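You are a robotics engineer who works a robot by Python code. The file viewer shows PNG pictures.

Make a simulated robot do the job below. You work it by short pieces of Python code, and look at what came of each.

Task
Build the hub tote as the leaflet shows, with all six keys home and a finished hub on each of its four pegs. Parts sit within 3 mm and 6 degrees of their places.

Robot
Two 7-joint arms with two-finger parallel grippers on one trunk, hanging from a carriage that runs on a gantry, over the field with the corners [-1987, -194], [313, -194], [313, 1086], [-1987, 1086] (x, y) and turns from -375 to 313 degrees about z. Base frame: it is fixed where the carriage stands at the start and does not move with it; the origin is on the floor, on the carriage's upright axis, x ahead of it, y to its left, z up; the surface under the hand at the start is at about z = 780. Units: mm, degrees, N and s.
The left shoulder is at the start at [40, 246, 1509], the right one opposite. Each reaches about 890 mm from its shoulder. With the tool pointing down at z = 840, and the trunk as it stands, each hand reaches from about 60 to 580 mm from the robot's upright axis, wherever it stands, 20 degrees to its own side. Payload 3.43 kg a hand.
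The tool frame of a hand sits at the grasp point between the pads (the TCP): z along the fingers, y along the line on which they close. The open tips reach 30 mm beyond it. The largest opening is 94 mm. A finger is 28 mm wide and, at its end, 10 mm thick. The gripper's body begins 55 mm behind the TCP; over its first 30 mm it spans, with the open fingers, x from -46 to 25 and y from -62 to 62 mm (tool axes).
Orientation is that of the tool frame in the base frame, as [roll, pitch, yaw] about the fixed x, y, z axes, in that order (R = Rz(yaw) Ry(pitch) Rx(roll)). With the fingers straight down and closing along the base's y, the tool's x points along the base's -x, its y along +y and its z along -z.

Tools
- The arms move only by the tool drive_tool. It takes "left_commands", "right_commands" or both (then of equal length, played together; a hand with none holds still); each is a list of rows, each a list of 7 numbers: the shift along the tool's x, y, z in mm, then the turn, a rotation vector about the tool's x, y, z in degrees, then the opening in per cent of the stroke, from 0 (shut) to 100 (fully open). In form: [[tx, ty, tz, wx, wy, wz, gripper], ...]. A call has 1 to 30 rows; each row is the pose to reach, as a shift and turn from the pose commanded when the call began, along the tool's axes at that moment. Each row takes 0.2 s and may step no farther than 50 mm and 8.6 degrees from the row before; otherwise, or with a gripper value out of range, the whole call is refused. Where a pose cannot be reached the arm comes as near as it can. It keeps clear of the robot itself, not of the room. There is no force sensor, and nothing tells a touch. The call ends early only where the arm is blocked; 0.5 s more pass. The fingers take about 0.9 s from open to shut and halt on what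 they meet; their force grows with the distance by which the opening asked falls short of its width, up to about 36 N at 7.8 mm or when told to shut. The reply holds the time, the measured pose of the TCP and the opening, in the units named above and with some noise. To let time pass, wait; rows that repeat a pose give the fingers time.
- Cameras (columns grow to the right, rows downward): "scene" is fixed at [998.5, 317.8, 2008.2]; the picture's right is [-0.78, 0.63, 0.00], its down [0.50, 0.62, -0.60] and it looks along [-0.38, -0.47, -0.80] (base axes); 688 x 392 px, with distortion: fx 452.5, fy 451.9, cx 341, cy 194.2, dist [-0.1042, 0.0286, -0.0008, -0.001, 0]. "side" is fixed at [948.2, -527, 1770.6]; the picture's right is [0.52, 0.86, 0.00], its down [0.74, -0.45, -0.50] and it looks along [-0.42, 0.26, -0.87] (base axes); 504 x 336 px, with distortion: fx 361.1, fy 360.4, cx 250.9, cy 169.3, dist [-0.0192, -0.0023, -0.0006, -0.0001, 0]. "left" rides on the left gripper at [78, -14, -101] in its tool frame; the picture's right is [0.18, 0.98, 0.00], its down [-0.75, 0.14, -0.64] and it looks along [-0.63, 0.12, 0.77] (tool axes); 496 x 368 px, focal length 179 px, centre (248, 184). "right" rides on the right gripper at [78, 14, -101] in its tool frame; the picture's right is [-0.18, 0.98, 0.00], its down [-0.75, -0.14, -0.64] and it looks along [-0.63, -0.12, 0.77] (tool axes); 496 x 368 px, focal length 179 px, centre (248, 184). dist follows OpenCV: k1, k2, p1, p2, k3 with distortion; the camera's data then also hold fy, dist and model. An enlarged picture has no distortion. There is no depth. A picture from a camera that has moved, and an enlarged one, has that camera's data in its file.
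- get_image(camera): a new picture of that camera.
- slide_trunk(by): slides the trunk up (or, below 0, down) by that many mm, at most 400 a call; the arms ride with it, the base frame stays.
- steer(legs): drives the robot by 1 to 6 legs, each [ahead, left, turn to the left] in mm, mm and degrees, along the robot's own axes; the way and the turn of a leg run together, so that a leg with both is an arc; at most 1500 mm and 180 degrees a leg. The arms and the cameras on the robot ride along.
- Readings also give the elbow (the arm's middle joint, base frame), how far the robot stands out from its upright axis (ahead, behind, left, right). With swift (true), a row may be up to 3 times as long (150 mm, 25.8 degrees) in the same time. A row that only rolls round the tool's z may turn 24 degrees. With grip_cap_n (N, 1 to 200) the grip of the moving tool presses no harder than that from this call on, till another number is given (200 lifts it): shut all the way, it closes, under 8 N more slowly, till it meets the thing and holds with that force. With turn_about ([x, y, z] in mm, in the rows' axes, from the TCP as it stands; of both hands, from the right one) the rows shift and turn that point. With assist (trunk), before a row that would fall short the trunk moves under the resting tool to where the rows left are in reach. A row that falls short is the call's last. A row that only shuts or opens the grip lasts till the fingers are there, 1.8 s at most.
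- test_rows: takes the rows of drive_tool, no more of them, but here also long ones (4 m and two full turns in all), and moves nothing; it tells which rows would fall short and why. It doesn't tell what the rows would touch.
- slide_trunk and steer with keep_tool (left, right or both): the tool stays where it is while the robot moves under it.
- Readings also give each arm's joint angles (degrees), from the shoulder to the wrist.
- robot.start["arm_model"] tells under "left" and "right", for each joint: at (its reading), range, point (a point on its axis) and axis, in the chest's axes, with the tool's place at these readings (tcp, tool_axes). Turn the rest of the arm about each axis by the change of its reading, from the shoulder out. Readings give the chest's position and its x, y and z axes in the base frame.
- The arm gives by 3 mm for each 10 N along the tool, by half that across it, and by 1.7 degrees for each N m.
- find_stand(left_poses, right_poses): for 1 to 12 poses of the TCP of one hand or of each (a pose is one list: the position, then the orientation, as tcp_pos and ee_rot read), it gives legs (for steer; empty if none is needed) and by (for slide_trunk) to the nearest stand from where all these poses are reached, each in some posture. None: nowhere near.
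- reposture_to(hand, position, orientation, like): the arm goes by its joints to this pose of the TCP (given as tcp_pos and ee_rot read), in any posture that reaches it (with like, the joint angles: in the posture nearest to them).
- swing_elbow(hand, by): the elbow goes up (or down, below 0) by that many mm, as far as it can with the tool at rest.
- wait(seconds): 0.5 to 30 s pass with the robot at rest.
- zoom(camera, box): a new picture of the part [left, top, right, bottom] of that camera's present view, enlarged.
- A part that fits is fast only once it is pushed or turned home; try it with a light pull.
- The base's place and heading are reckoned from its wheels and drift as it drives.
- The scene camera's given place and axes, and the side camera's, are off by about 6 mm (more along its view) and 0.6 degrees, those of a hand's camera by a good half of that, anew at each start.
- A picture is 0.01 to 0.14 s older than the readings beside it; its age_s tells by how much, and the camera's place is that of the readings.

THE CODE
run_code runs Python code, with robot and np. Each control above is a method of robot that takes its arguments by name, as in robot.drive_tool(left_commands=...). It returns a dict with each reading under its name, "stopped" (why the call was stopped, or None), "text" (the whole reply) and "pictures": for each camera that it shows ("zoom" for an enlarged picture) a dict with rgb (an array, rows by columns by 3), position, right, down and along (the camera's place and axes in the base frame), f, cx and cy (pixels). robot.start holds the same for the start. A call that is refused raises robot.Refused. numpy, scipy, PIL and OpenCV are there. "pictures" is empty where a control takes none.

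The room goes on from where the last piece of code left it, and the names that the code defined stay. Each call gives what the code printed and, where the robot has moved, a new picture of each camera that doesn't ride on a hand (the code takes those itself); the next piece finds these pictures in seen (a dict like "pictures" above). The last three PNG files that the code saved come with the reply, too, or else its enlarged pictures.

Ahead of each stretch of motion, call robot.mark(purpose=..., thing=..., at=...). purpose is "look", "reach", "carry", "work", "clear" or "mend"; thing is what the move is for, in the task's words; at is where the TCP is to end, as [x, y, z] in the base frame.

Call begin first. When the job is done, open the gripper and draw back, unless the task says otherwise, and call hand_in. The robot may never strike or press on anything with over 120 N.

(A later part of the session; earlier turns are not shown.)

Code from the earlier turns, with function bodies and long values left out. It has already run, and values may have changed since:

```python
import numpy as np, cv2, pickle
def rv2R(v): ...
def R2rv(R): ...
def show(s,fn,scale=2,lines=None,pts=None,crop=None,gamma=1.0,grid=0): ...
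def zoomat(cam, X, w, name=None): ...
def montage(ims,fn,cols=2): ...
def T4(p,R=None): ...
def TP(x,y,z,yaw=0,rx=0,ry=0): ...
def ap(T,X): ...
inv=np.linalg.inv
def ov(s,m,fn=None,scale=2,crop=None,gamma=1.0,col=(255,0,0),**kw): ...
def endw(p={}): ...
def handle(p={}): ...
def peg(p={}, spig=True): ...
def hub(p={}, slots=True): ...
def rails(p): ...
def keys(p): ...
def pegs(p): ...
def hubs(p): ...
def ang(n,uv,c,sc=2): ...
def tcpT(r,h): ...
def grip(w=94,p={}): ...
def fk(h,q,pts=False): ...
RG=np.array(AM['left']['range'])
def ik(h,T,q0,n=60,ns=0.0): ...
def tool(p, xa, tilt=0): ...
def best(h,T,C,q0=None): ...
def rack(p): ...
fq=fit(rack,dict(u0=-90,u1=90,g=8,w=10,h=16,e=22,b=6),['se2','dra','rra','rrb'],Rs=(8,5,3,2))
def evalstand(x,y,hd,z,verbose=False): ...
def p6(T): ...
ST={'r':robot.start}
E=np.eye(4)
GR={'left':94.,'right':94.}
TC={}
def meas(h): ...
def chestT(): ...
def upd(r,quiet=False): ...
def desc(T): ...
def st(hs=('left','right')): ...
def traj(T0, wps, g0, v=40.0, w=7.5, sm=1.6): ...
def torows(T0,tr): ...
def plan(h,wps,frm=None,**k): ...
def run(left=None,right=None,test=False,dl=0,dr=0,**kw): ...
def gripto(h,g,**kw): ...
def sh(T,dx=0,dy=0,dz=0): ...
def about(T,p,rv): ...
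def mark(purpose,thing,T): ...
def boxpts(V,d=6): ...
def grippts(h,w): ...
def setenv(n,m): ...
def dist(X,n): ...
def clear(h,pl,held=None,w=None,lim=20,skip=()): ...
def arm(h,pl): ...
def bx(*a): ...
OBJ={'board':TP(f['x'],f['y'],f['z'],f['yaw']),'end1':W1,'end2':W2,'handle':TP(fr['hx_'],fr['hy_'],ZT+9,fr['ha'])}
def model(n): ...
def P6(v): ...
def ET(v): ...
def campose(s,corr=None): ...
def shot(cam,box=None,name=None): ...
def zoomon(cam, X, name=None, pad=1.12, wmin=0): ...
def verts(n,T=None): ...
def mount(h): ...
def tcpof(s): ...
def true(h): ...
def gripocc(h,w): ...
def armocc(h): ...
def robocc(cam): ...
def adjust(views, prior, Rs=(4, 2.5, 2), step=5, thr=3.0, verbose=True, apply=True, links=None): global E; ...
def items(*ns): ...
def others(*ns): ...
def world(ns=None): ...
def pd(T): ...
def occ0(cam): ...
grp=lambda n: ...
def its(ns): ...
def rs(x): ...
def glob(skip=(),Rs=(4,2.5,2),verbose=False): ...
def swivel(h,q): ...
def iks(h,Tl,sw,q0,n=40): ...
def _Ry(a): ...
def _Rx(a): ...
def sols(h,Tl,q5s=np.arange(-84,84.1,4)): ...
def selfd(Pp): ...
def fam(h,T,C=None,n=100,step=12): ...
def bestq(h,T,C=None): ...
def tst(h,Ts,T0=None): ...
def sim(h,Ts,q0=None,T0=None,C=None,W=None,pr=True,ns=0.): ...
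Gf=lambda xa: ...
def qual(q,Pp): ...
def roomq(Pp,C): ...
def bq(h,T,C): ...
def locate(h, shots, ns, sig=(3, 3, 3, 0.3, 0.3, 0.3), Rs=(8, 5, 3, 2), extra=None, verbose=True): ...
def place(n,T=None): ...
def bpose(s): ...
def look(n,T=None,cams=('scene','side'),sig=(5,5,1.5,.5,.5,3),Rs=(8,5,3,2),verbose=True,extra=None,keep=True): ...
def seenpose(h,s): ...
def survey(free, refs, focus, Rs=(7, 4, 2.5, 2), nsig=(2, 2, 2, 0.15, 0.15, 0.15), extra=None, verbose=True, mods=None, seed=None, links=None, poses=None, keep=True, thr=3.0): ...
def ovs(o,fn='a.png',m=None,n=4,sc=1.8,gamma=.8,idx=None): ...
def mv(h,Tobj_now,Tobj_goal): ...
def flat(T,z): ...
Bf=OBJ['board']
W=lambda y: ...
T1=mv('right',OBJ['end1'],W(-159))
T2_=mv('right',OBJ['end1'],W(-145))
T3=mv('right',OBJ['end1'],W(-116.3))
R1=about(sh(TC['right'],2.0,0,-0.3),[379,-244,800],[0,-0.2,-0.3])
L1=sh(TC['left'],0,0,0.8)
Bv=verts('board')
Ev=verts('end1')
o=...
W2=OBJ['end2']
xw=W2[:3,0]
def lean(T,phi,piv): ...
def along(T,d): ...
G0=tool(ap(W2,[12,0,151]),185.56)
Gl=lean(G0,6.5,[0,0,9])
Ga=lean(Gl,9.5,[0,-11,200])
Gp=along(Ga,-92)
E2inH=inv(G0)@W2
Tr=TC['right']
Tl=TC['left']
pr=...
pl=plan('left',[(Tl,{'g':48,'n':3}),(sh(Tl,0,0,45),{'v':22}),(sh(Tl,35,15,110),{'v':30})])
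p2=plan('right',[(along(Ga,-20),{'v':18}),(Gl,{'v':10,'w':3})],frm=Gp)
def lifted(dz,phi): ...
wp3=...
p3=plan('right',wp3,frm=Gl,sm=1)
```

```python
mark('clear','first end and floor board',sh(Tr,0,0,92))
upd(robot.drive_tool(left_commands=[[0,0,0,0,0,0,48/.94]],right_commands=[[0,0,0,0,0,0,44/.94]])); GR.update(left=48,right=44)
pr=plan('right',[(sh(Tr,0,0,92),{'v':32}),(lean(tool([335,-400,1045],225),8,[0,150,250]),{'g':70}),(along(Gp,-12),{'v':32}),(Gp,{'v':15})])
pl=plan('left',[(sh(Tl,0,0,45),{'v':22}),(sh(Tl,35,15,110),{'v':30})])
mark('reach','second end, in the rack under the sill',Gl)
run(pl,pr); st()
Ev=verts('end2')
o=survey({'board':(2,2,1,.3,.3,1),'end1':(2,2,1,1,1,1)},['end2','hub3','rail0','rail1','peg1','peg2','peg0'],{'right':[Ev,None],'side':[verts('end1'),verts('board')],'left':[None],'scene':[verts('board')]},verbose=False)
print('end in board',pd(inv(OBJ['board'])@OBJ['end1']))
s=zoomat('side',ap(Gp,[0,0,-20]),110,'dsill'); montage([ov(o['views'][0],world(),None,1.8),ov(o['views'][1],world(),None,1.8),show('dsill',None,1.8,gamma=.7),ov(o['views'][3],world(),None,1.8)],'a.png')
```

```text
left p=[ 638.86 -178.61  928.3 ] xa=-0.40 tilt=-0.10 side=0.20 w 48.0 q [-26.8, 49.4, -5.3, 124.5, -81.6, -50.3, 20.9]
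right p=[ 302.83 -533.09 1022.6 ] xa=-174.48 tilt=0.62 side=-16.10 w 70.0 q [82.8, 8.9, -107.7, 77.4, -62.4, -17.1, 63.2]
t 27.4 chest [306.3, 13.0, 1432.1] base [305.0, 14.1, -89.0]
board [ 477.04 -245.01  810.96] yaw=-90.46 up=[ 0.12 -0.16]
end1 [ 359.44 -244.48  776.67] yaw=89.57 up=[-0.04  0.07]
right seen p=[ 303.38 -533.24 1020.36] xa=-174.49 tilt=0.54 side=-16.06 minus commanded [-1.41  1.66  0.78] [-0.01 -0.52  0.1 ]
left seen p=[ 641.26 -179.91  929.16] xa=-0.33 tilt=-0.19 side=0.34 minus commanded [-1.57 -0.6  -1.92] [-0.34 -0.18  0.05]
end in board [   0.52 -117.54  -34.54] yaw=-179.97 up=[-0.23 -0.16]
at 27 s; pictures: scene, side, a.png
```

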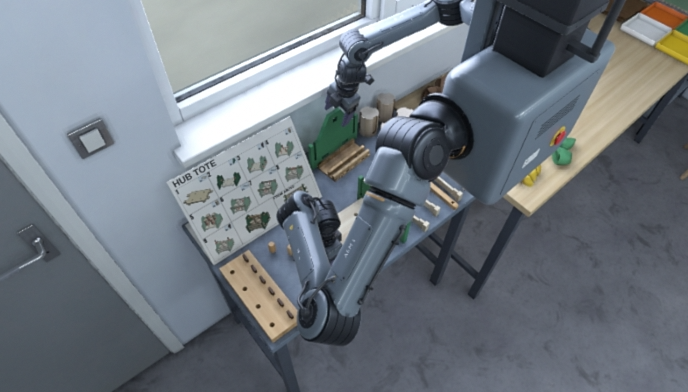

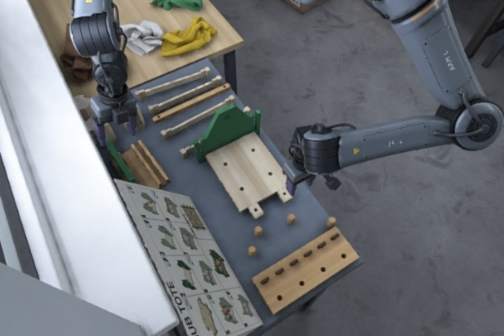

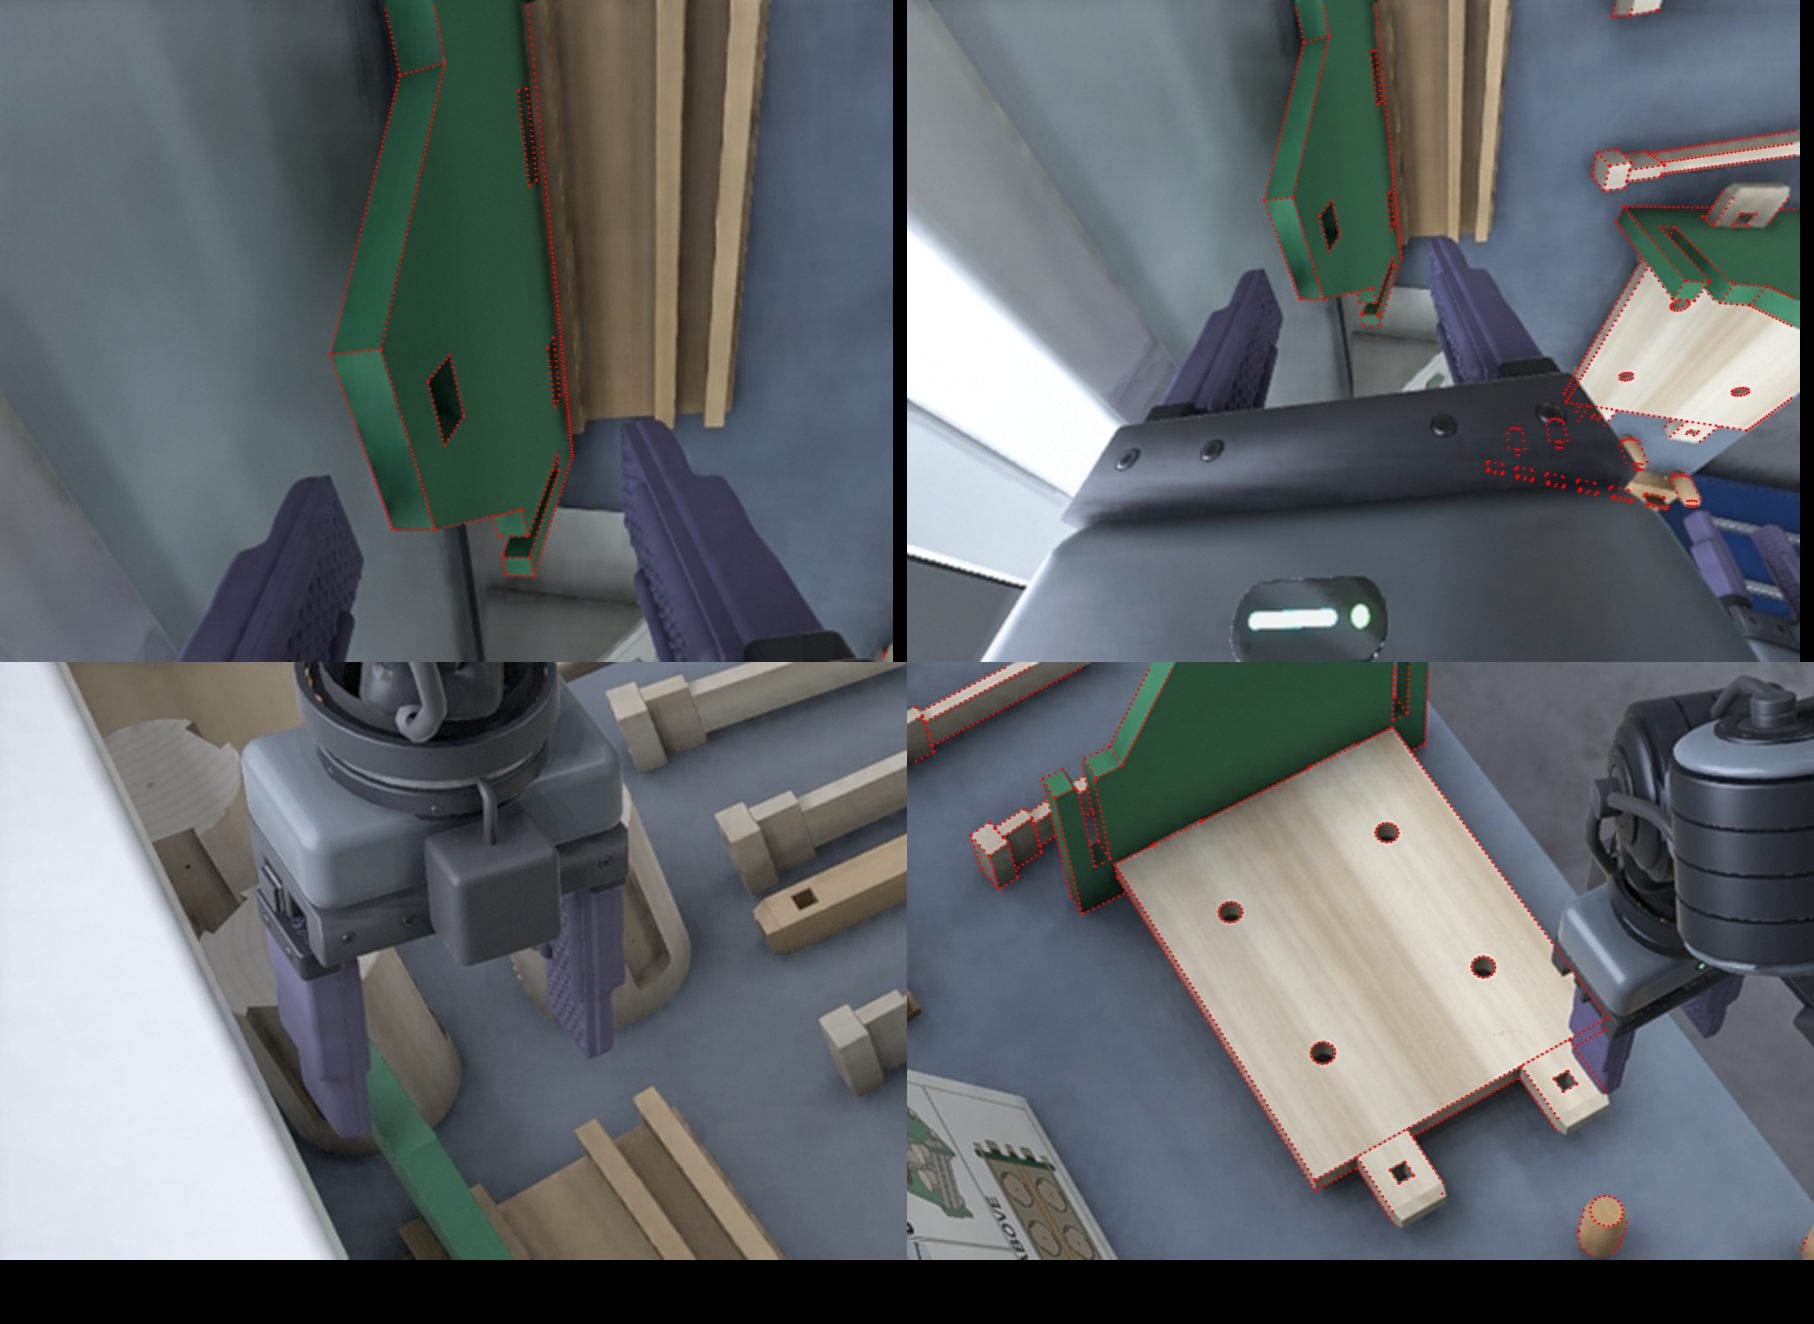

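```python
TC['right']=o['right']; TC['left']=o['left']; ZT=776.7
p2=plan('right',[(along(Ga,-60),{'v':16}),(along(Ga,-20),{'v':18}),(Gl,{'v':10,'w':3})]); clear('right',p2,w=70,lim=30)
run(right=p2); gripto('right',0); st(['right'])
OBJ['end2']=Gl@E2inH
o=survey({'end2':(2,2,2,2,1,1)},['hub3','rail0','rail1','board','end1'],{'right':[verts('end2'),None],'side':[verts('end2')],'scene':[verts('end2')]},verbose=False)
print('end in rack',pd(inv(W2)@OBJ['end2'])); print('in hand',pd(inv(E2inH)@inv(o['right'])@OBJ['end2']))
s=zoomat('side',ap(Gl,[0,0,-60]),110,'dsill'); montage([ov(o['views'][1],world(),None,1.8),show('dsill',None,1.8,gamma=.7),ov(o['views'][3],world(),None,1.3),ov(o['views'][2],world(),None,1.8)],'a.png')
```

```text
right 10 rows; near: {'finger-sill': (13.9, 2), 'finger-end2': (4.9, 1), 'body-sill': (4.2, 9), 'body-end2': (5.3, 7)}
right p=[ 306.63 -553.19  937.9 ] xa=-174.32 tilt=0.10 side=-6.10 w 18.3 q [73.5, -3.5, -111.1, 45.6, -60.2, -2.8, 47.9]
t 30.9 chest [306.3, 12.9, 1432.1] base [305.0, 14.1, -89.0]
end2 [ 295.8  -569.72  786.11] yaw=5.54 up=[-0.5   5.85]
right seen p=[ 306.   -553.02  935.34] xa=-174.36 tilt=0.11 side=-6.15 minus commanded [-0.41 -1.45  0.41] [ 0.36 -0.07  0.09]
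end in rack [-0.32 -0.95  1.26] yaw=-0.02 up=[0.07 5.87]
in hand [-0.08  0.46  0.97] yaw=-0.09 up=[ 0.19 -0.27]
at 31 s; pictures: scene, side, a.png
```

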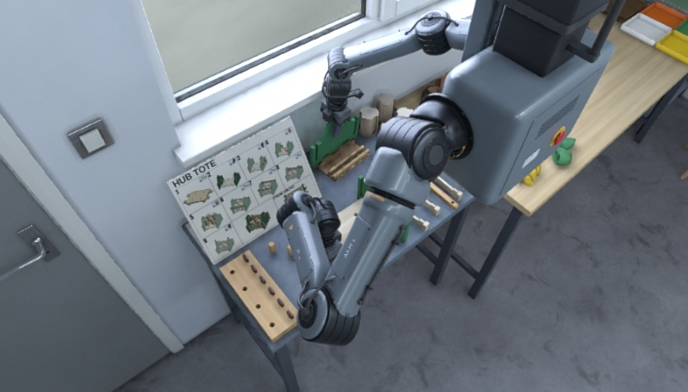

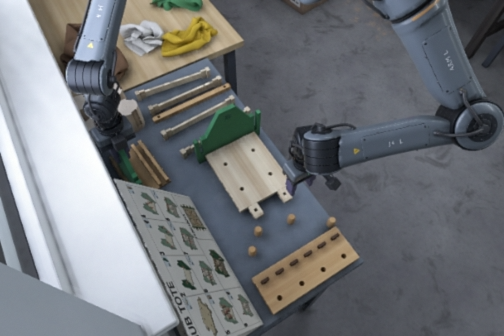

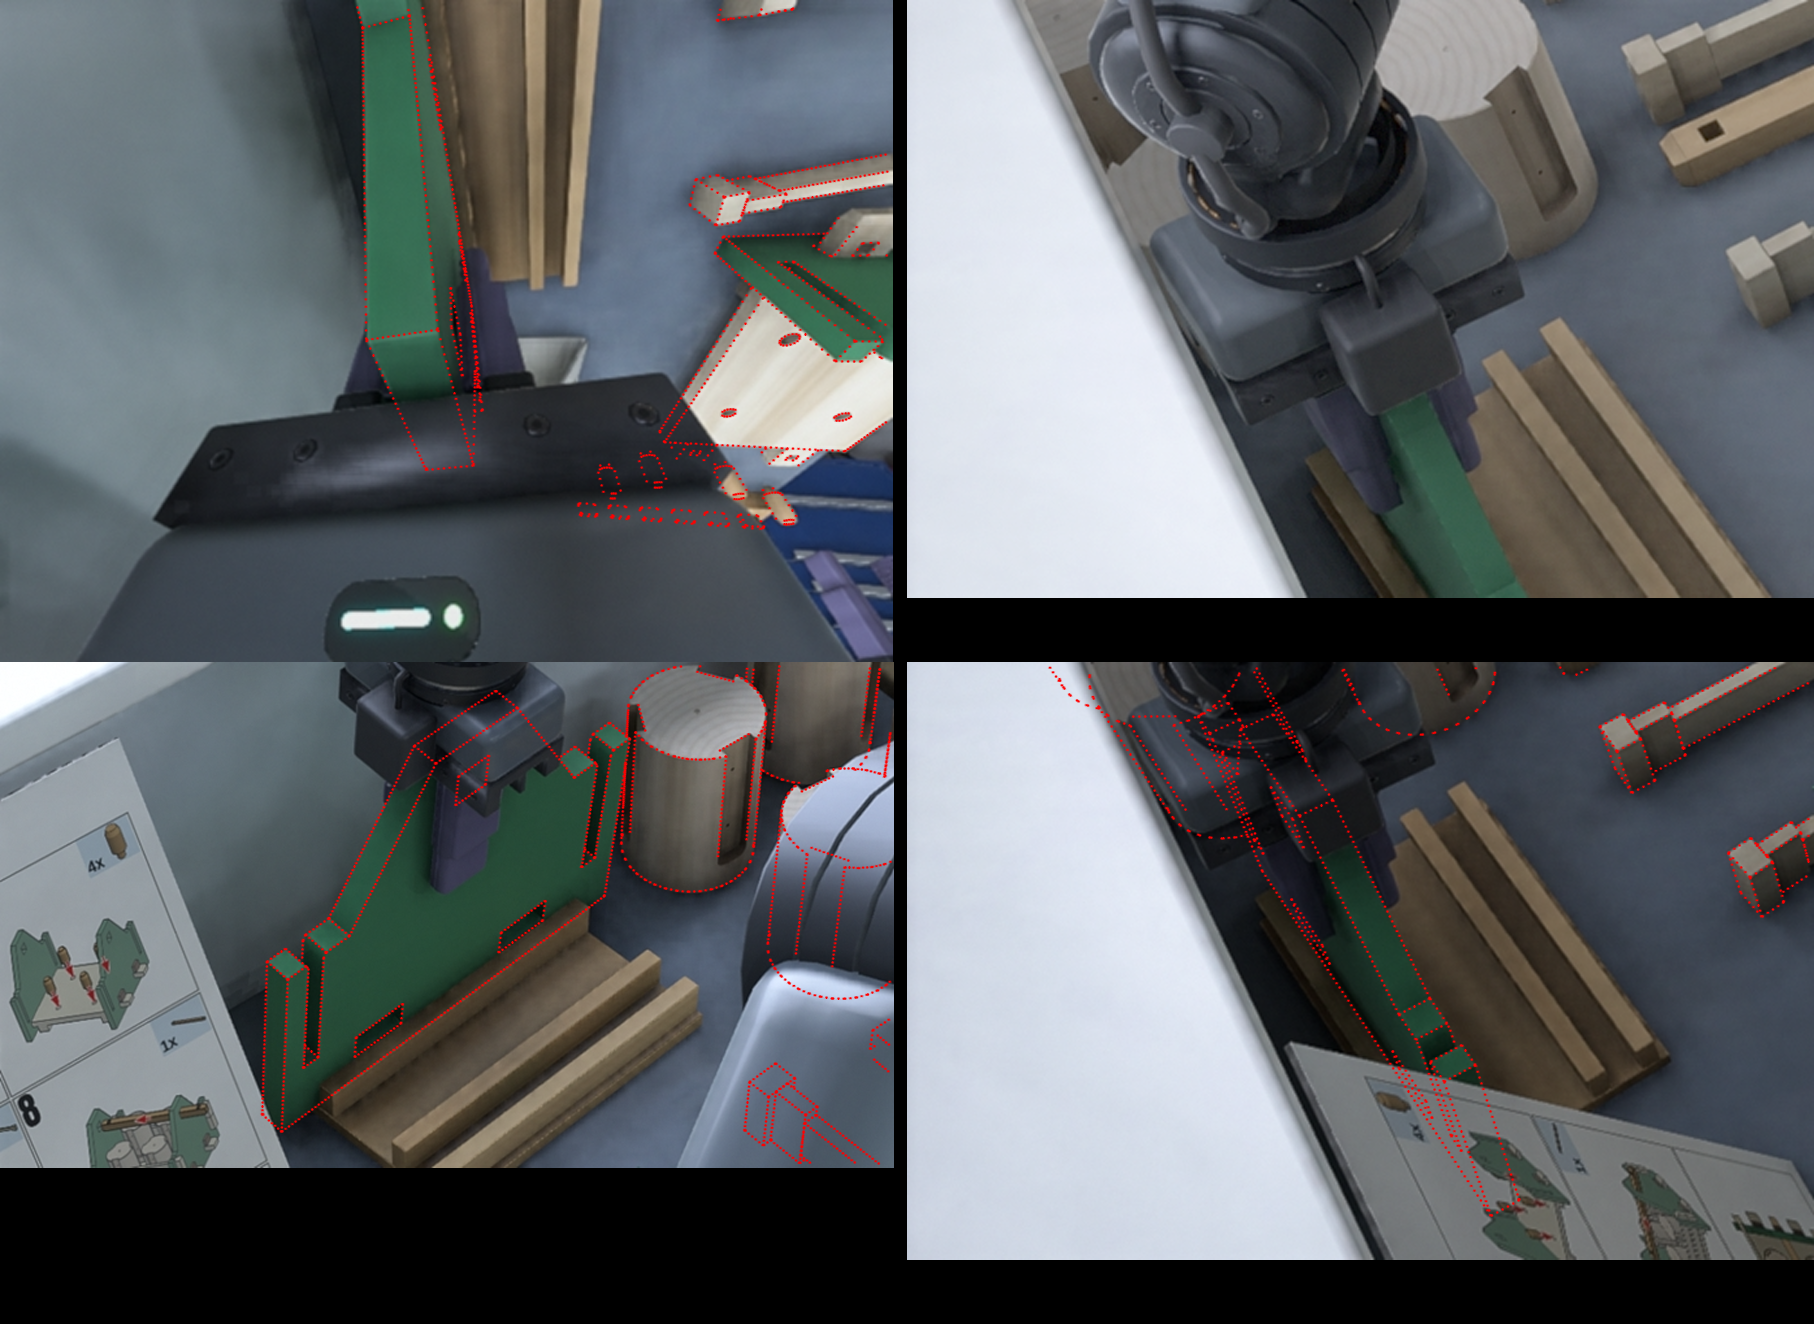

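```python
def lifted(dz,phi): return T4(W2[:3,1]*-0.7)@sh(lean(G0,phi,[0,0,0]),0,0,dz)
wp3=[(lifted(3,7.3),{'n':1}),(lifted(7,9.3),{'n':1}),(lifted(13,12),{'n':1}),(lifted(28,13),{'n':1.5}),(sh(lifted(56,8),0,42,0),{'v':22}),(tool([305,-425,992],183),{'v':32})]
p3=plan('right',wp3,sm=1); clear('right',p3,w=18,held=endw().tf(E2inH),lim=30,skip=['end2'])
for T,g in p3[1][:6]:
    f_,b_=grippts('right',18); print(round(dist(ap(T,b_),'sill'),1),pd(inv(W2)@T@E2inH))
mark('carry','second end to the far tenons',tool([650,-246,930],270))
run(right=p3); st(['right']); OBJ['end2']=TC['right']@E2inH
o=survey({'end2':(3,3,3,2,2,1)},['hub0','rail0','rail1','board','end1'],{'right':[verts('end2'),None],'side':[verts('end2')],'scene':[verts('end2')]},verbose=False)
print('in hand',pd(inv(E2inH)@inv(o['right'])@OBJ['end2']))
ov(o['views'][3],world()+rack(fq),'a.png',2,gamma=.7)
```

```text
right 10 rows; near: {'body-sill': (4.4, 0), 'held-table': (7.2, 0), 'held-rack': (-12.2, 1), 'held-hub3': (29.9, 2), 'held-rail1': (28.1, 9), 'held-rail0': (28.4, 9)}
5.3 [ 0.   -0.86  1.51] yaw=0.00 up=[-0.    6.88]
10.8 [ 0.   -0.7   4.92] yaw=-0.00 up=[0.   8.24]
18.8 [ 0.   -0.71  9.83] yaw=0.00 up=[-0.   10.53]
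23.3 [-0.   -0.7  17.71] yaw=0.00 up=[-0.   12.21]
24.4 [ 0.26  1.97 28.16] yaw=-0.00 up=[ 0.   12.47]
33.7 [ 2.03 20.14 41.84] yaw=-0.00 up=[-0.   10.45]
right p=[ 307.14 -424.39  993.3 ] xa=-177.10 tilt=-0.10 side=-0.20 w 18.1 q [78.2, 9.0, -105.1, 84.8, -72.0, -10.3, 74.0]
t 33.3 chest [306.7, 13.6, 1429.4] base [305.0, 14.1, -89.0]
end2 [ 293.45 -425.75  842.16] yaw=2.80 up=[0.11 0.05]
right seen p=[ 305.42 -424.81  991.93] xa=-177.12 tilt=0.03 side=-0.19 minus commanded [ 0.42  0.19 -0.07] [-0.19 -0.04 -0.12]
in hand [-0.06  0.16  1.24] yaw=-0.08 up=[ 0.13 -0.15]
at 33 s; pictures: scene, side, a.png
```

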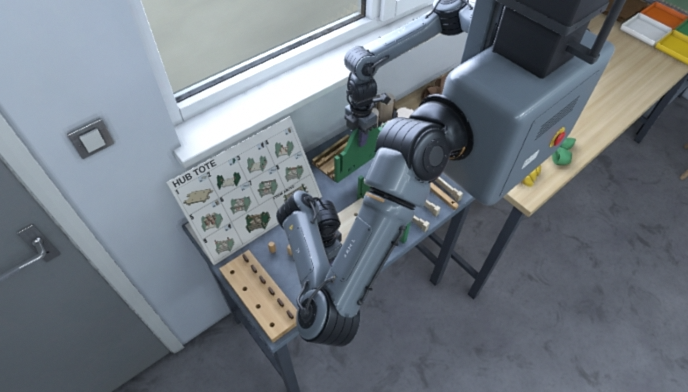

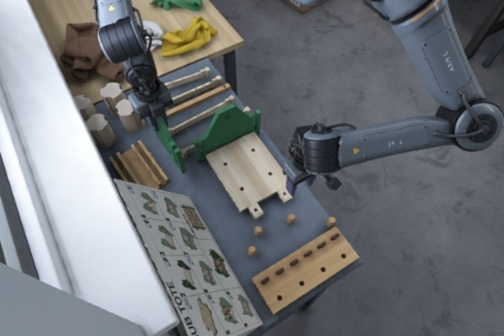

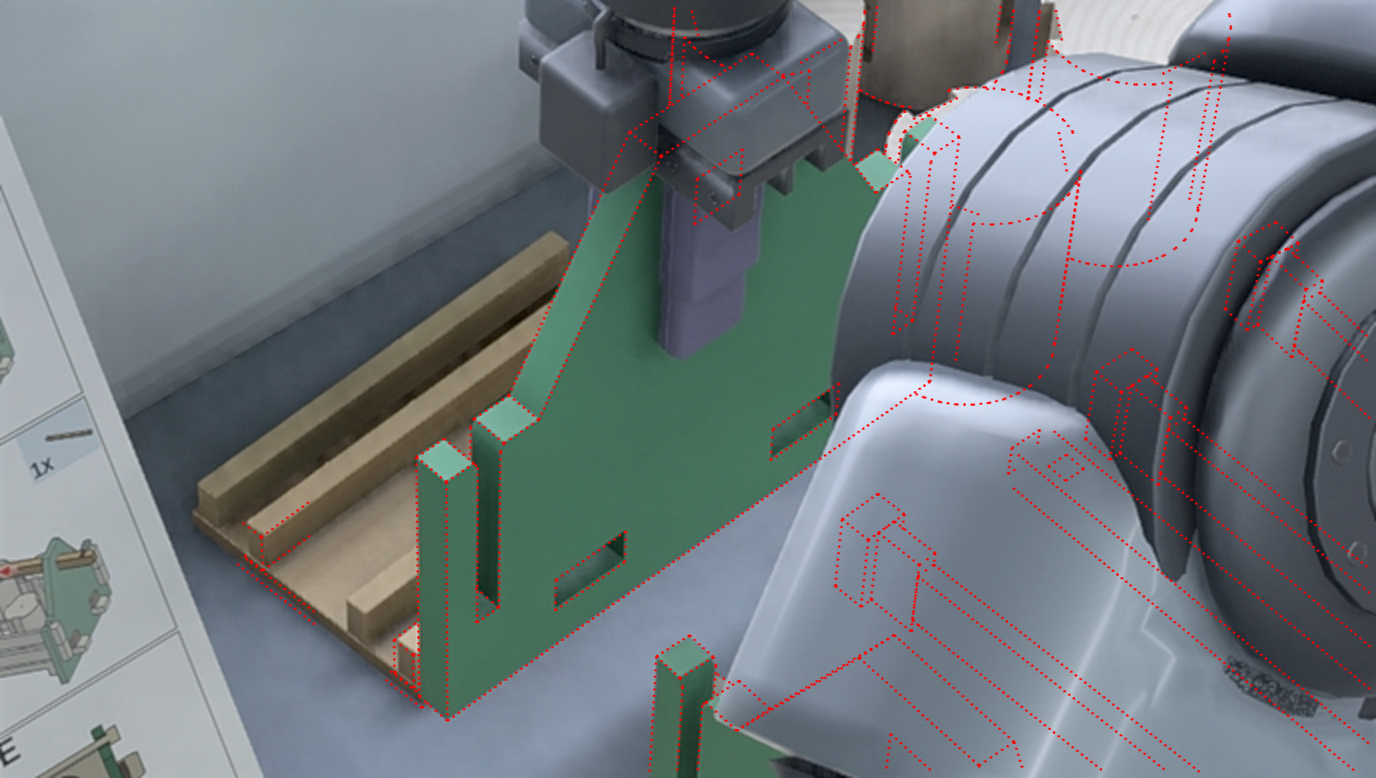

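```python
E2inH=inv(TC['right'])@OBJ['end2']
def sim(h,Ts,q0=None,C=None,pr=True,names=None):
    C=chestT() if C is None else C; q=np.array(ST['r'][h+'_joint angles'] if q0 is None else q0,float); T0=C@fk(h,q); worst=99; log=[]
    for j,T in enumerate(Ts):
        d=inv(T0)@T; rv=R2rv(d[:3,:3]); n=int(max(np.linalg.norm(d[:3,3])/20,np.linalg.norm(rv)/5,1))+1; wq=99
        for k in range(1,n+3):
            Tl=inv(C)@T0@T4(d[:3,3]*min(k/n,1),rv2R(rv*min(k/n,1))); Tt,Ps,Ax=fk(h,q,True)
            e=np.r_[Tl[:3,3]-Tt[:3,3],200*np.radians(R2rv(Tl[:3,:3]@Tt[:3,:3].T))]; J=np.r_[np.cross(Ax,Tt[:3,3]-Ps).T,200*Ax.T]
            w=np.ones(7)
            for _ in range(3):
                dq=np.degrees(w*(J.T@np.linalg.solve((J*w)@J.T+25*np.eye(6),e))); bad=((q+dq>RG[:,1]-2)&(dq>0))|((q+dq<RG[:,0]+2)&(dq<0))
                if not (bad&(w>.5)).any(): break
                w[bad]=1e-5
            q=q+dq; wq=min(wq,qual(q,Ps[[1,3,4,5]]),roomq(Ps[[1,3,4,5]],C))
        err=np.linalg.norm(e); log.append((wq if err<3 else -err,q.copy()))
        if pr: print('  ',names[j] if names else j,np.round(q).astype(int),'minqual',int(wq),'self',int(selfd(Ps[[1,3,4,5]])),'elbow',np.round(ap(C,Ps[3])).astype(int),f'ERR {err:.0f}' if err>3 else '')
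        T0=T; worst=min(worst,log[-1][0])
    return q,worst,log
cx,cy=477,-245
seqR=[('w2h',tool([640,-258,990],270)),('w2a',tool([640,-258,928],270)),('w2b',tool([594,-258,928],270)),('up',tool([594,-258,1020],270)),('mid',tool([700,-330,1000],215,15)),('k0',tool([768,-382,835],180,23)),('k0u',tool([768,-382,880],180,23)),
 ('via',tool([560,-400,920],180,23)),('via2',tool([340,-400,920],180,23)),('kq1',tool([325,-295,840],180,23)),('via2',tool([340,-400,920],180,23)),('k1',tool([768,-336,835],180,23)),('via',tool([560,-400,920],180,23)),('via2',tool([320,-400,920],180,23)),('kq2',tool([325,-195,840],180,23))]
for y,hd,z in[(-30,-35,1430),(-30,-25,1430),(-60,-35,1430),(10,-30,1430)]:
    print(y,hd,z); q,w,_=sim('right',[s[1] for s in seqR],C=TP(308,y,z,hd),names=[s[0] for s in seqR])
```

```text
-30 -35 1430
   w2h [  80    7 -110   91  -69  -10   49] minqual 12 self 122 elbow [ 465 -456 1363] 
   w2a [  75    5 -114   83  -63  -12   43] minqual 16 self 115 elbow [ 466 -440 1328] 
   w2b [  74   10 -115   93  -63  -17   48] minqual 21 self 125 elbow [ 447 -464 1326] 
   up [  83   13 -109  105  -72  -12   56] minqual 12 self 133 elbow [ 446 -483 1379] 
   mid [ 75  20 -99  86 -59 -12  81] minqual 13 self 144 elbow [ 407 -508 1338] 
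   k0 [ 56   6 -99  45 -33 -14  86] minqual 26 self 108 elbow [ 426 -419 1236] 
   k0u [ 60  11 -97  56 -38 -19  90] minqual 29 self 121 elbow [ 417 -450 1257] 
   via [  58   47 -101  106  -34  -35   94] minqual 34 self 188 elbow [ 242 -562 1290] 
   via2 [  45   78 -114  127   -1  -34   63] minqual 17 self 223 elbow [  63 -556 1352] 
   kq1 [  31   58 -120  116   24  -43   52] minqual 18 self 205 elbow [ 116 -530 1248] 
   via2 [  46   78 -115  127   -1  -34   63] minqual 17 self 223 elbow [  63 -556 1352] 
   k1 [ 54   4 -97  48 -34 -20  87] minqual 18 self 104 elbow [ 427 -408 1228] 
   via [ 56  47 -99 106 -35 -35  93] minqual 27 self 188 elbow [ 238 -561 1286] 
   via2 [  42   81 -114  127    2  -33   60] minqual 16 self 227 elbow [  49 -551 1359] 
   kq2 [  20   44 -121  115   44  -53   38] minqual 16 self 183 elbow [ 137 -476 1180] 
-30 -25 1430
   w2h [  80   19 -110  100  -69  -13   55] minqual 12 self 144 elbow [ 499 -481 1363] 
   w2a [  74   17 -114   92  -62  -16   50] minqual 16 self 138 elbow [ 498 -467 1328] 
   w2b [  74   21 -115  101  -62  -21   54] minqual 21 self 146 elbow [ 481 -486 1325] 
   up [  83   24 -109  113  -72  -15   63] minqual 11 self 153 elbow [ 482 -503 1378] 
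   mid [  75   34 -100   96  -57  -14   87] minqual 13 self 168 elbow [ 431 -539 1346] 
   k0 [  56   21 -100   60  -31  -20   94] minqual 29 self 140 elbow [ 443 -470 1244] 
   k0u [ 60  26 -98  70 -36 -23  98] minqual 45 self 150 elbow [ 437 -494 1265] 
   via [  56   59 -104  113  -27  -37   96] minqual 21 self 205 elbow [ 273 -587 1310] 
   via2 [  39   84 -120  128   15  -34   59] minqual 15 self 229 elbow [ 124 -584 1370] 
   kq1 [  25   59 -124  116   40  -43   51] minqual 16 self 206 elbow [ 184 -549 1243] 
   via2 [  39   84 -121  128   15  -34   59] minqual 15 self 229 elbow [ 125 -584 1370] 
   k1 [ 55  19 -98  63 -32 -25  96] minqual 16 self 134 elbow [ 448 -455 1234] 
   via [  55   59 -103  113  -27  -37   95] minqual 21 self 205 elbow [ 271 -586 1309] 
   via2 [  36   85 -121  129   19  -32   56] minqual 15 self 230 elbow [ 116 -582 1376] 
   kq2 [  15   43 -123  113   58  -53   36] minqual 15 self 181 elbow [ 199 -485 1169] 
-60 -35 1430
   w2h [  80    3 -110   90  -70  -10   52] minqual 12 self 114 elbow [ 477 -468 1359] 
   w2a [  74    1 -114   82  -64  -13   47] minqual 15 self 108 elbow [ 476 -452 1324] 
   w2b [  74    6 -115   93  -64  -18   51] minqual 20 self 117 elbow [ 459 -476 1321] 
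   up [  82    9 -108  104  -73  -12   60] minqual 10 self 125 elbow [ 462 -494 1374] 
   mid [ 74  18 -99  87 -60 -14  85] minqual 12 self 140 elbow [ 418 -527 1333] 
   k0 [  56    5 -100   47  -33  -18   88] minqual 26 self 106 elbow [ 428 -442 1234] 
   k0u [ 59  10 -97  59 -39 -22  93] minqual 28 self 118 elbow [ 422 -473 1254] 
   via [  57   45 -102  108  -35  -38   97] minqual 21 self 183 elbow [ 254 -586 1283] 
   via2 [  45   75 -118  129    4  -39   61] minqual 15 self 199 elbow [  73 -587 1339] 
   kq1 [  29   54 -123  116   30  -47   50] minqual 16 self 199 elbow [ 129 -550 1229] 
   via2 [  45   75 -118  129    4  -39   61] minqual 15 self 199 elbow [  74 -587 1339] 
   k1 [ 53   3 -97  50 -34 -23  89] minqual 16 self 100 elbow [ 430 -428 1224] 
   via [  56   45 -100  108  -35  -39   96] minqual 22 self 184 elbow [ 249 -585 1278] 
   via2 [  41   78 -117  129    7  -37   57] minqual 14 self 204 elbow [  58 -582 1345] 
   kq2 [  18   39 -123  113   50  -55   34] minqual 15 self 173 elbow [ 147 -484 1160] 
10 -30 1430
   w2h [  81   18 -111   95  -68  -10   47] minqual 12 self 142 elbow [ 464 -452 1369] 
   w2a [  75   15 -114   87  -61  -13   42] minqual 17 self 136 elbow [ 466 -436 1333] 
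   w2b [  75   20 -115   97  -61  -18   45] minqual 22 self 145 elbow [ 445 -459 1333] 
   up [  84   24 -110  109  -70  -12   54] minqual 13 self 153 elbow [ 442 -477 1385] 
   mid [  76   30 -100   89  -57  -10   80] minqual 14 self 162 elbow [ 405 -497 1348] 
   k0 [ 57  15 -99  49 -32 -13  87] minqual 29 self 128 elbow [ 430 -414 1242] 
   k0u [ 60  21 -97  60 -37 -17  91] minqual 35 self 140 elbow [ 420 -443 1265] 
   via [  57   56 -101  107  -31  -31   91] minqual 37 self 201 elbow [ 241 -540 1309] 
   via2 [  43   85 -113  125    1  -28   64] minqual 19 self 230 elbow [  80 -529 1378] 
   kq1 [  30   64 -120  116   25  -38   55] minqual 20 self 213 elbow [ 136 -513 1273] 
   via2 [  44   85 -114  125    1  -28   64] minqual 19 self 230 elbow [  80 -529 1378] 
   k1 [ 55  14 -98  54 -33 -19  89] minqual 20 self 125 elbow [ 432 -405 1236] 
   via [  57   56 -100  107  -31  -31   91] minqual 37 self 201 elbow [ 241 -540 1308] 
   via2 [  41   87 -114  125    4  -27   61] minqual 19 self 230 elbow [  70 -526 1386] 
   kq2 [  21   50 -121  116   43  -49   43] minqual 18 self 193 elbow [ 158 -470 1204]
at 33 s; pictures: none, as the robot has not moved
```

```python
seqL=[('pre',tool([830,-130,900],0,23)),('k5',tool([812,-151,835],0,23)),('up',tool([812,-151,890],0,23)),('kp1',tool([625,-195,880],0,23)),('kp1',tool([625,-195,840],0,23)),('k4',tool([812,-197,835],0,23)),('kp2',tool([625,-295,880],0,23)),('kp2',tool([625,-295,840],0,23)),('peg3',tool([749,-131,830],30)),('ph',tool([527,-195,1030],30)),('p',tool([527,-195,850],30))]
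seqH=[('h0',tool([109,-478,900],264)),('h0',tool([109,-478,860],264)),('up',tool([200,-430,1000],270)),('o',tool([427,-295,1060],330)),('pl',tool([427,-295,895],360)),('o',tool([427,-295,1010],360)),('m',tool([200,-430,1000],270)),('h1',tool([17,-492,860],264)),('up',tool([200,-430,1000],250)),('o',tool([527,-295,1060],180)),('pl',tool([527,-295,895],180)),('o',tool([527,-295,1010],180)),('m',tool([250,-430,1000],130,10)),('h3',tool([118,-580,860],90,25))]
for y,hd,z in[(-30,-36,1400),(-30,-40,1400),(-45,-35,1410)]:
    print(y,hd,z); C=TP(305,y,z,hd); sim('left',[s[1] for s in seqL],C=C,names=[s[0] for s in seqL]); q,w,lg=sim('right',[s[1] for s in seqR],C=C,pr=False); print([int(l[0]) for l in lg])
sim('right',[s[1] for s in seqH],q0=q,C=TP(305,-30,1500,-36),names=[s[0] for s in seqH]);
```

```text
-30 -36 1400
   pre [ 61  28 -81  53 -82   3 -32] minqual 1 self 154 elbow [ 783   87 1251] 
   k5 [ 58  17 -86  35 -76   6 -39] minqual 3 self 132 elbow [ 751   33 1225] 
   up [ 60  25 -81  52 -81   1 -31] minqual 2 self 148 elbow [ 775   72 1243] 
   kp1 [ 49  22 -79  81 -78 -13  -3] minqual 3 self 140 elbow [ 743   81 1191] 
   kp1 [ 47  20 -81  74 -73 -13  -9] minqual 8 self 135 elbow [ 731   74 1179] 
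   k4 [  63    2 -112   19  -69   30  -34] minqual -9 self 114 elbow [ 729  -17 1232] ERR 30
   kp2 [ 55   4 -81  55 -77  -8  -9] minqual 2 self 105 elbow [ 707  -24 1210] 
   kp2 [ 53   1 -84  45 -72  -6 -15] minqual 9 self 96 elbow [ 688  -38 1201] 
   peg3 [ 47  32 -81  81 -67 -32  15] minqual 12 self 160 elbow [ 754  140 1196] 
   ph [  82    7 -103  118  -81  -14   87] minqual 2 self 122 elbow [ 761  -42 1345] 
   p [  65    5 -118   95  -62  -27   65] minqual 4 self 111 elbow [ 727  -31 1244] 
[12, 13, 17, 9, 10, 23, 31, 32, 12, 13, 12, 13, 29, 12, 11]
-30 -40 1400
   pre [ 58  35 -77  59 -82   1 -30] minqual 1 self 167 elbow [ 796   98 1247] 
   k5 [ 55  25 -81  45 -76   2 -35] minqual 3 self 148 elbow [ 771   51 1220] 
   up [ 57  31 -77  59 -81   0 -28] minqual 2 self 161 elbow [ 789   82 1239] 
   kp1 [ 46  27 -76  85 -77 -14  -1] minqual 3 self 150 elbow [ 755   81 1188] 
   kp1 [ 44  25 -78  78 -73 -14  -7] minqual 9 self 144 elbow [ 743   74 1176] 
   k4 [ 59  12 -86  25 -76   8 -40] minqual 7 self 124 elbow [ 743  -20 1226] 
   kp2 [ 52  10 -76  61 -78 -12  -7] minqual 6 self 116 elbow [ 721  -21 1198] 
   kp2 [ 51   7 -79  52 -73 -11 -13] minqual 8 self 108 elbow [ 705  -31 1189] 
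   peg3 [ 42  37 -76  85 -68 -34  16] minqual 11 self 168 elbow [ 763  142 1191] 
   ph [  81   11 -103  121  -82  -15   90] minqual 2 self 128 elbow [ 771  -56 1342] 
   p [  64    9 -117   97  -62  -29   67] minqual 3 self 118 elbow [ 738  -42 1241] 
[12, 13, 17, 9, 10, 23, 24, 30, 14, 14, 14, 15, 22, 13, 12]
-45 -35 1410
   pre [ 60  27 -80  51 -82   1 -35] minqual 1 self 154 elbow [ 777   82 1255] 
   k5 [ 57  16 -85  33 -75   5 -42] minqual 3 self 130 elbow [ 745   24 1229] 
   up [ 58  24 -80  51 -81   0 -33] minqual 2 self 148 elbow [ 770   67 1246] 
   kp1 [ 47  23 -78  81 -78 -14  -5] minqual 3 self 141 elbow [ 736   81 1193] 
   kp1 [ 45  21 -80  74 -73 -14 -11] minqual 8 self 135 elbow [ 724   73 1182] 
   k4 [  62    0 -109   13  -70   29  -39] minqual -13 self 114 elbow [ 726  -23 1236] ERR 22
   kp2 [ 59   6 -93  59 -71   0  -5] minqual -8 self 109 elbow [ 719  -32 1234] 
   kp2 [ 57   2 -95  49 -67   2 -10] minqual 15 self 99 elbow [ 698  -45 1221] 
   peg3 [ 53  33 -93  82 -61 -27  18] minqual 17 self 162 elbow [ 766  125 1227] 
   ph [  80    8 -104  120  -82  -16   86] minqual 2 self 123 elbow [ 762  -43 1343] 
   p [  63    6 -118   95  -61  -29   63] minqual 3 self 113 elbow [ 727  -29 1243] 
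[12, 14, 18, 9, 10, 24, 31, 25, 12, 13, 12, 14, 26, 12, 12]
   h0 [  50   82 -133  105   -8  -20  -21] minqual 13 self 228 elbow [  32 -546 1437] 
   h0 [  46   73 -134   97   -3  -19  -18] minqual 12 self 223 elbow [  62 -551 1402] 
   up [  63   88 -126  129  -33  -35  -15] minqual 13 self 231 elbow [  12 -539 1468] 
   o [  75   33 -114  129  -72  -30   -3] minqual 9 self 152 elbow [ 329 -551 1410] 
   pl [  61   27 -126  102  -45  -34  -56] minqual 14 self 153 elbow [ 332 -514 1333] 
   o [  73   31 -121  121  -62  -33  -40] minqual 21 self 164 elbow [ 334 -543 1394] 
   m [  64   88 -128  129  -33  -35  -15] minqual 13 self 231 elbow [  12 -539 1468] 
   h1 [  42   76 -142   90    9  -11  -20] minqual 4 self 225 elbow [  43 -544 1407] 
   up [  64   88 -128  129  -33  -35    5] minqual 5 self 231 elbow [  12 -539 1468] 
   o [  73   25 -104  112  -76  -22  140] minqual 7 self 152 elbow [ 372 -523 1397] 
   pl [  58   19 -113   86  -54  -28  118] minqual 10 self 136 elbow [ 366 -480 1315] 
   o [  68   24 -106  105  -70  -26  134] minqual 13 self 149 elbow [ 367 -514 1370] 
   m [  53   84 -119  130  -22  -45  122] minqual 13 self 225 elbow [  31 -548 1449] 
   h3 [  37   72 -124   91    9  -38  149] minqual 11 self 221 elbow [  58 -544 1386]
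at 33 s; pictures: none, as the robot has not moved
```

```python
def arc(leg,T,n=24):
    C=chestT(); C0=TP(C[0,3],C[1,3],0,ST['r']['robot x, y, heading'][2]); tr=[]
    for s in np.linspace(0,1,n+1)[1:]:
        th=np.radians(leg[2])*s; V=np.array([[np.sin(th),-(1-np.cos(th))],[1-np.cos(th),np.sin(th)]])/th; d=V@[leg[0]*s,leg[1]*s]
        tr.append(C0@TP(d[0],d[1],0,np.degrees(th))@inv(C0)@T)
    return tr
leg=[45,-23,49]
tr=arc(leg,TC['right']); clear('right',(TC['right'],[(T,18) for T in tr]),held=endw().tf(E2inH),skip=['end2'],lim=39); print(desc(tr[-1]))
tl=arc(leg,TC['left']); clear('left',(TC['left'],[(T,48) for T in tl]),lim=39); print(desc(tl[-1])); print(pd(arc(leg,chestT())[-1]))
```

```text
right 24 rows; near: {'held-rail1': (29.7, 0), 'held-rail0': (35.6, 0), 'held-board': (31.3, 19), 'held-leaflet': (9.3, 16), 'held-peg1': (17.9, 20), 'held-peg2': (17.8, 23)}
p=[ 636.2  -323.88  992.  ] xa=-128.00 tilt=-0.00 side=-0.00
left 24 rows; near: {}
p=[671.84  90.7  929.16] xa=48.67 tilt=-0.19 side=0.34
[ 305.23  -34.08 1429.4 ] yaw=-39.89 up=[ 0. -0.]
at 33 s; pictures: none, as the robot has not moved
```

```python
def arcs(legs,T,n=14):
    C=chestT(); C0=TP(C[0,3],C[1,3],0,ST['r']['robot x, y, heading'][2]); rel=inv(C0)@T; tr=[]
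    for leg in legs:
        for s in np.linspace(0,1,n+1)[1:]:
            th=np.radians(leg[2]+1e-6)*s; V=np.array([[np.sin(th),-(1-np.cos(th))],[1-np.cos(th),np.sin(th)]])/th; d=V@[leg[0]*s,leg[1]*s]
            C1=C0@TP(d[0],d[1],0,np.degrees(th)); tr.append(C1@rel)
        C0=C1
    return tr
legs=[[0,0,31],[36,-33,18]]
tr=arcs(legs,TC['right']); clear('right',(TC['right'],[(T,18) for T in tr]),held=endw().tf(E2inH),skip=['end2'],lim=39); print(desc(tr[-1])); print(pd(arcs(legs,chestT())[-1]))
```

```text
right 28 rows; near: {'held-rail1': (29.7, 0), 'held-rail0': (35.6, 0), 'held-board': (31.2, 10), 'held-leaflet': (31.1, 13), 'held-peg1': (20.5, 20), 'held-peg2': (17.8, 26)}
p=[ 636.27 -323.51  992.  ] xa=-128.00 tilt=-0.00 side=-0.00
[ 305.29  -33.71 1429.4 ] yaw=-39.89 up=[ 0. -0.]
at 33 s; pictures: none, as the robot has not moved
```

```python
def drive(legs,**kw):
    C0=TP(*ST['r']['robot x, y, heading'][:2],0,ST['r']['robot x, y, heading'][2])
    r=upd(robot.steer(legs=legs,**kw)); C1=TP(*ST['r']['robot x, y, heading'][:2],0,ST['r']['robot x, y, heading'][2])
    for h in TC:
        if kw.get('keep_tool') not in(h,'both'): TC[h]=E@C1@inv(C0)@inv(E)@TC[h]
    if 'short' in r['text']: print(r['text'])
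drive(legs); st(); OBJ['end2']=TC['right']@E2inH
o=survey({'end2':(4,4,3,1,1,1.5)},['board','end1','peg0','peg1','peg2','peg3','key0','key1','key2'],{'right':[verts('end2'),None,verts('board')],'side':[verts('end2'),verts('board')],'scene':[verts('end2')]},Rs=(10,6,4,2.5,2),nsig=(5,5,2,.15,.15,.6),verbose=True)
print('in hand',pd(inv(E2inH)@inv(o['right'])@OBJ['end2'])); ovs(o,idx=[1,2,3,5])
```

```text
left p=[668.98  86.18 928.  ] xa=48.10 tilt=-0.10 side=0.20 w 48.0 q [-26.7, 49.7, -5.1, 125.0, -82.2, -50.1, 21.6]
right p=[ 633.35 -324.11  994.7 ] xa=-128.60 tilt=0.10 side=-0.10 w 18.1 q [78.2, 9.0, -105.1, 84.8, -72.0, -10.3, 73.9]
t 36.5 chest [303.1, -35.2, 1429.2] base [304.0, -34.6, -40.5]
ri/end2:207:0.33 ri/board:188:0.22 ri/peg0:25:0.18 ri/key0:15:0.20 ri/key1:15:0.21 ri/key2:3:0.30 ri/end2:177:0.32 ri/board:195:0.29 ri/end1:1:1.26 ri/peg0:24:0.14 ri/key0:14:0.16 ri/key1:12:0.30 ri/key2:3:0.33 ri/end2:194:0.22 ri/board:316:0.14 ri/end1:3:0.34 si/end2:403:0.18 si/board:96:0.17 si/peg1:35:0.21 si/peg2:22:0.16 si/end2:260:0.16 si/board:67:0.13 si/end1:55:0.13 si/peg2:21:0.19 si/peg3:5:0.23 sc/end2:165:0.19 sc/board:336:0.21 sc/end1:105:0.22 sc/peg0:37:0.19 sc/peg1:18:0.14 sc/peg2:14:0.29 sc/key0:25:0.27 sc/key1:27:0.29
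  end2 [-1.8  -0.72  0.34 -0.13  0.03 -0.04] +- [0.08 0.06 0.13 0.03 0.05 0.03]
  nr [-3.6  -0.68 -0.62 -0.13 -0.06  0.09] +- [0.11 0.17 0.14 0.04 0.03 0.02]
end2 [ 626.15 -336.02  842.51] yaw=51.26 up=[-0.05  0.22]
right seen p=[ 633.09 -326.5   991.86] xa=-128.70 tilt=0.05 side=-0.23 minus commanded [-0.71 -1.47 -0.14] [-0.11 -0.21 -0.2 ]
in hand [-0.33  0.21  0.5 ] yaw=0.16 up=[ 0.08 -0.1 ]
at 36 s; pictures: scene, side, a.png
```

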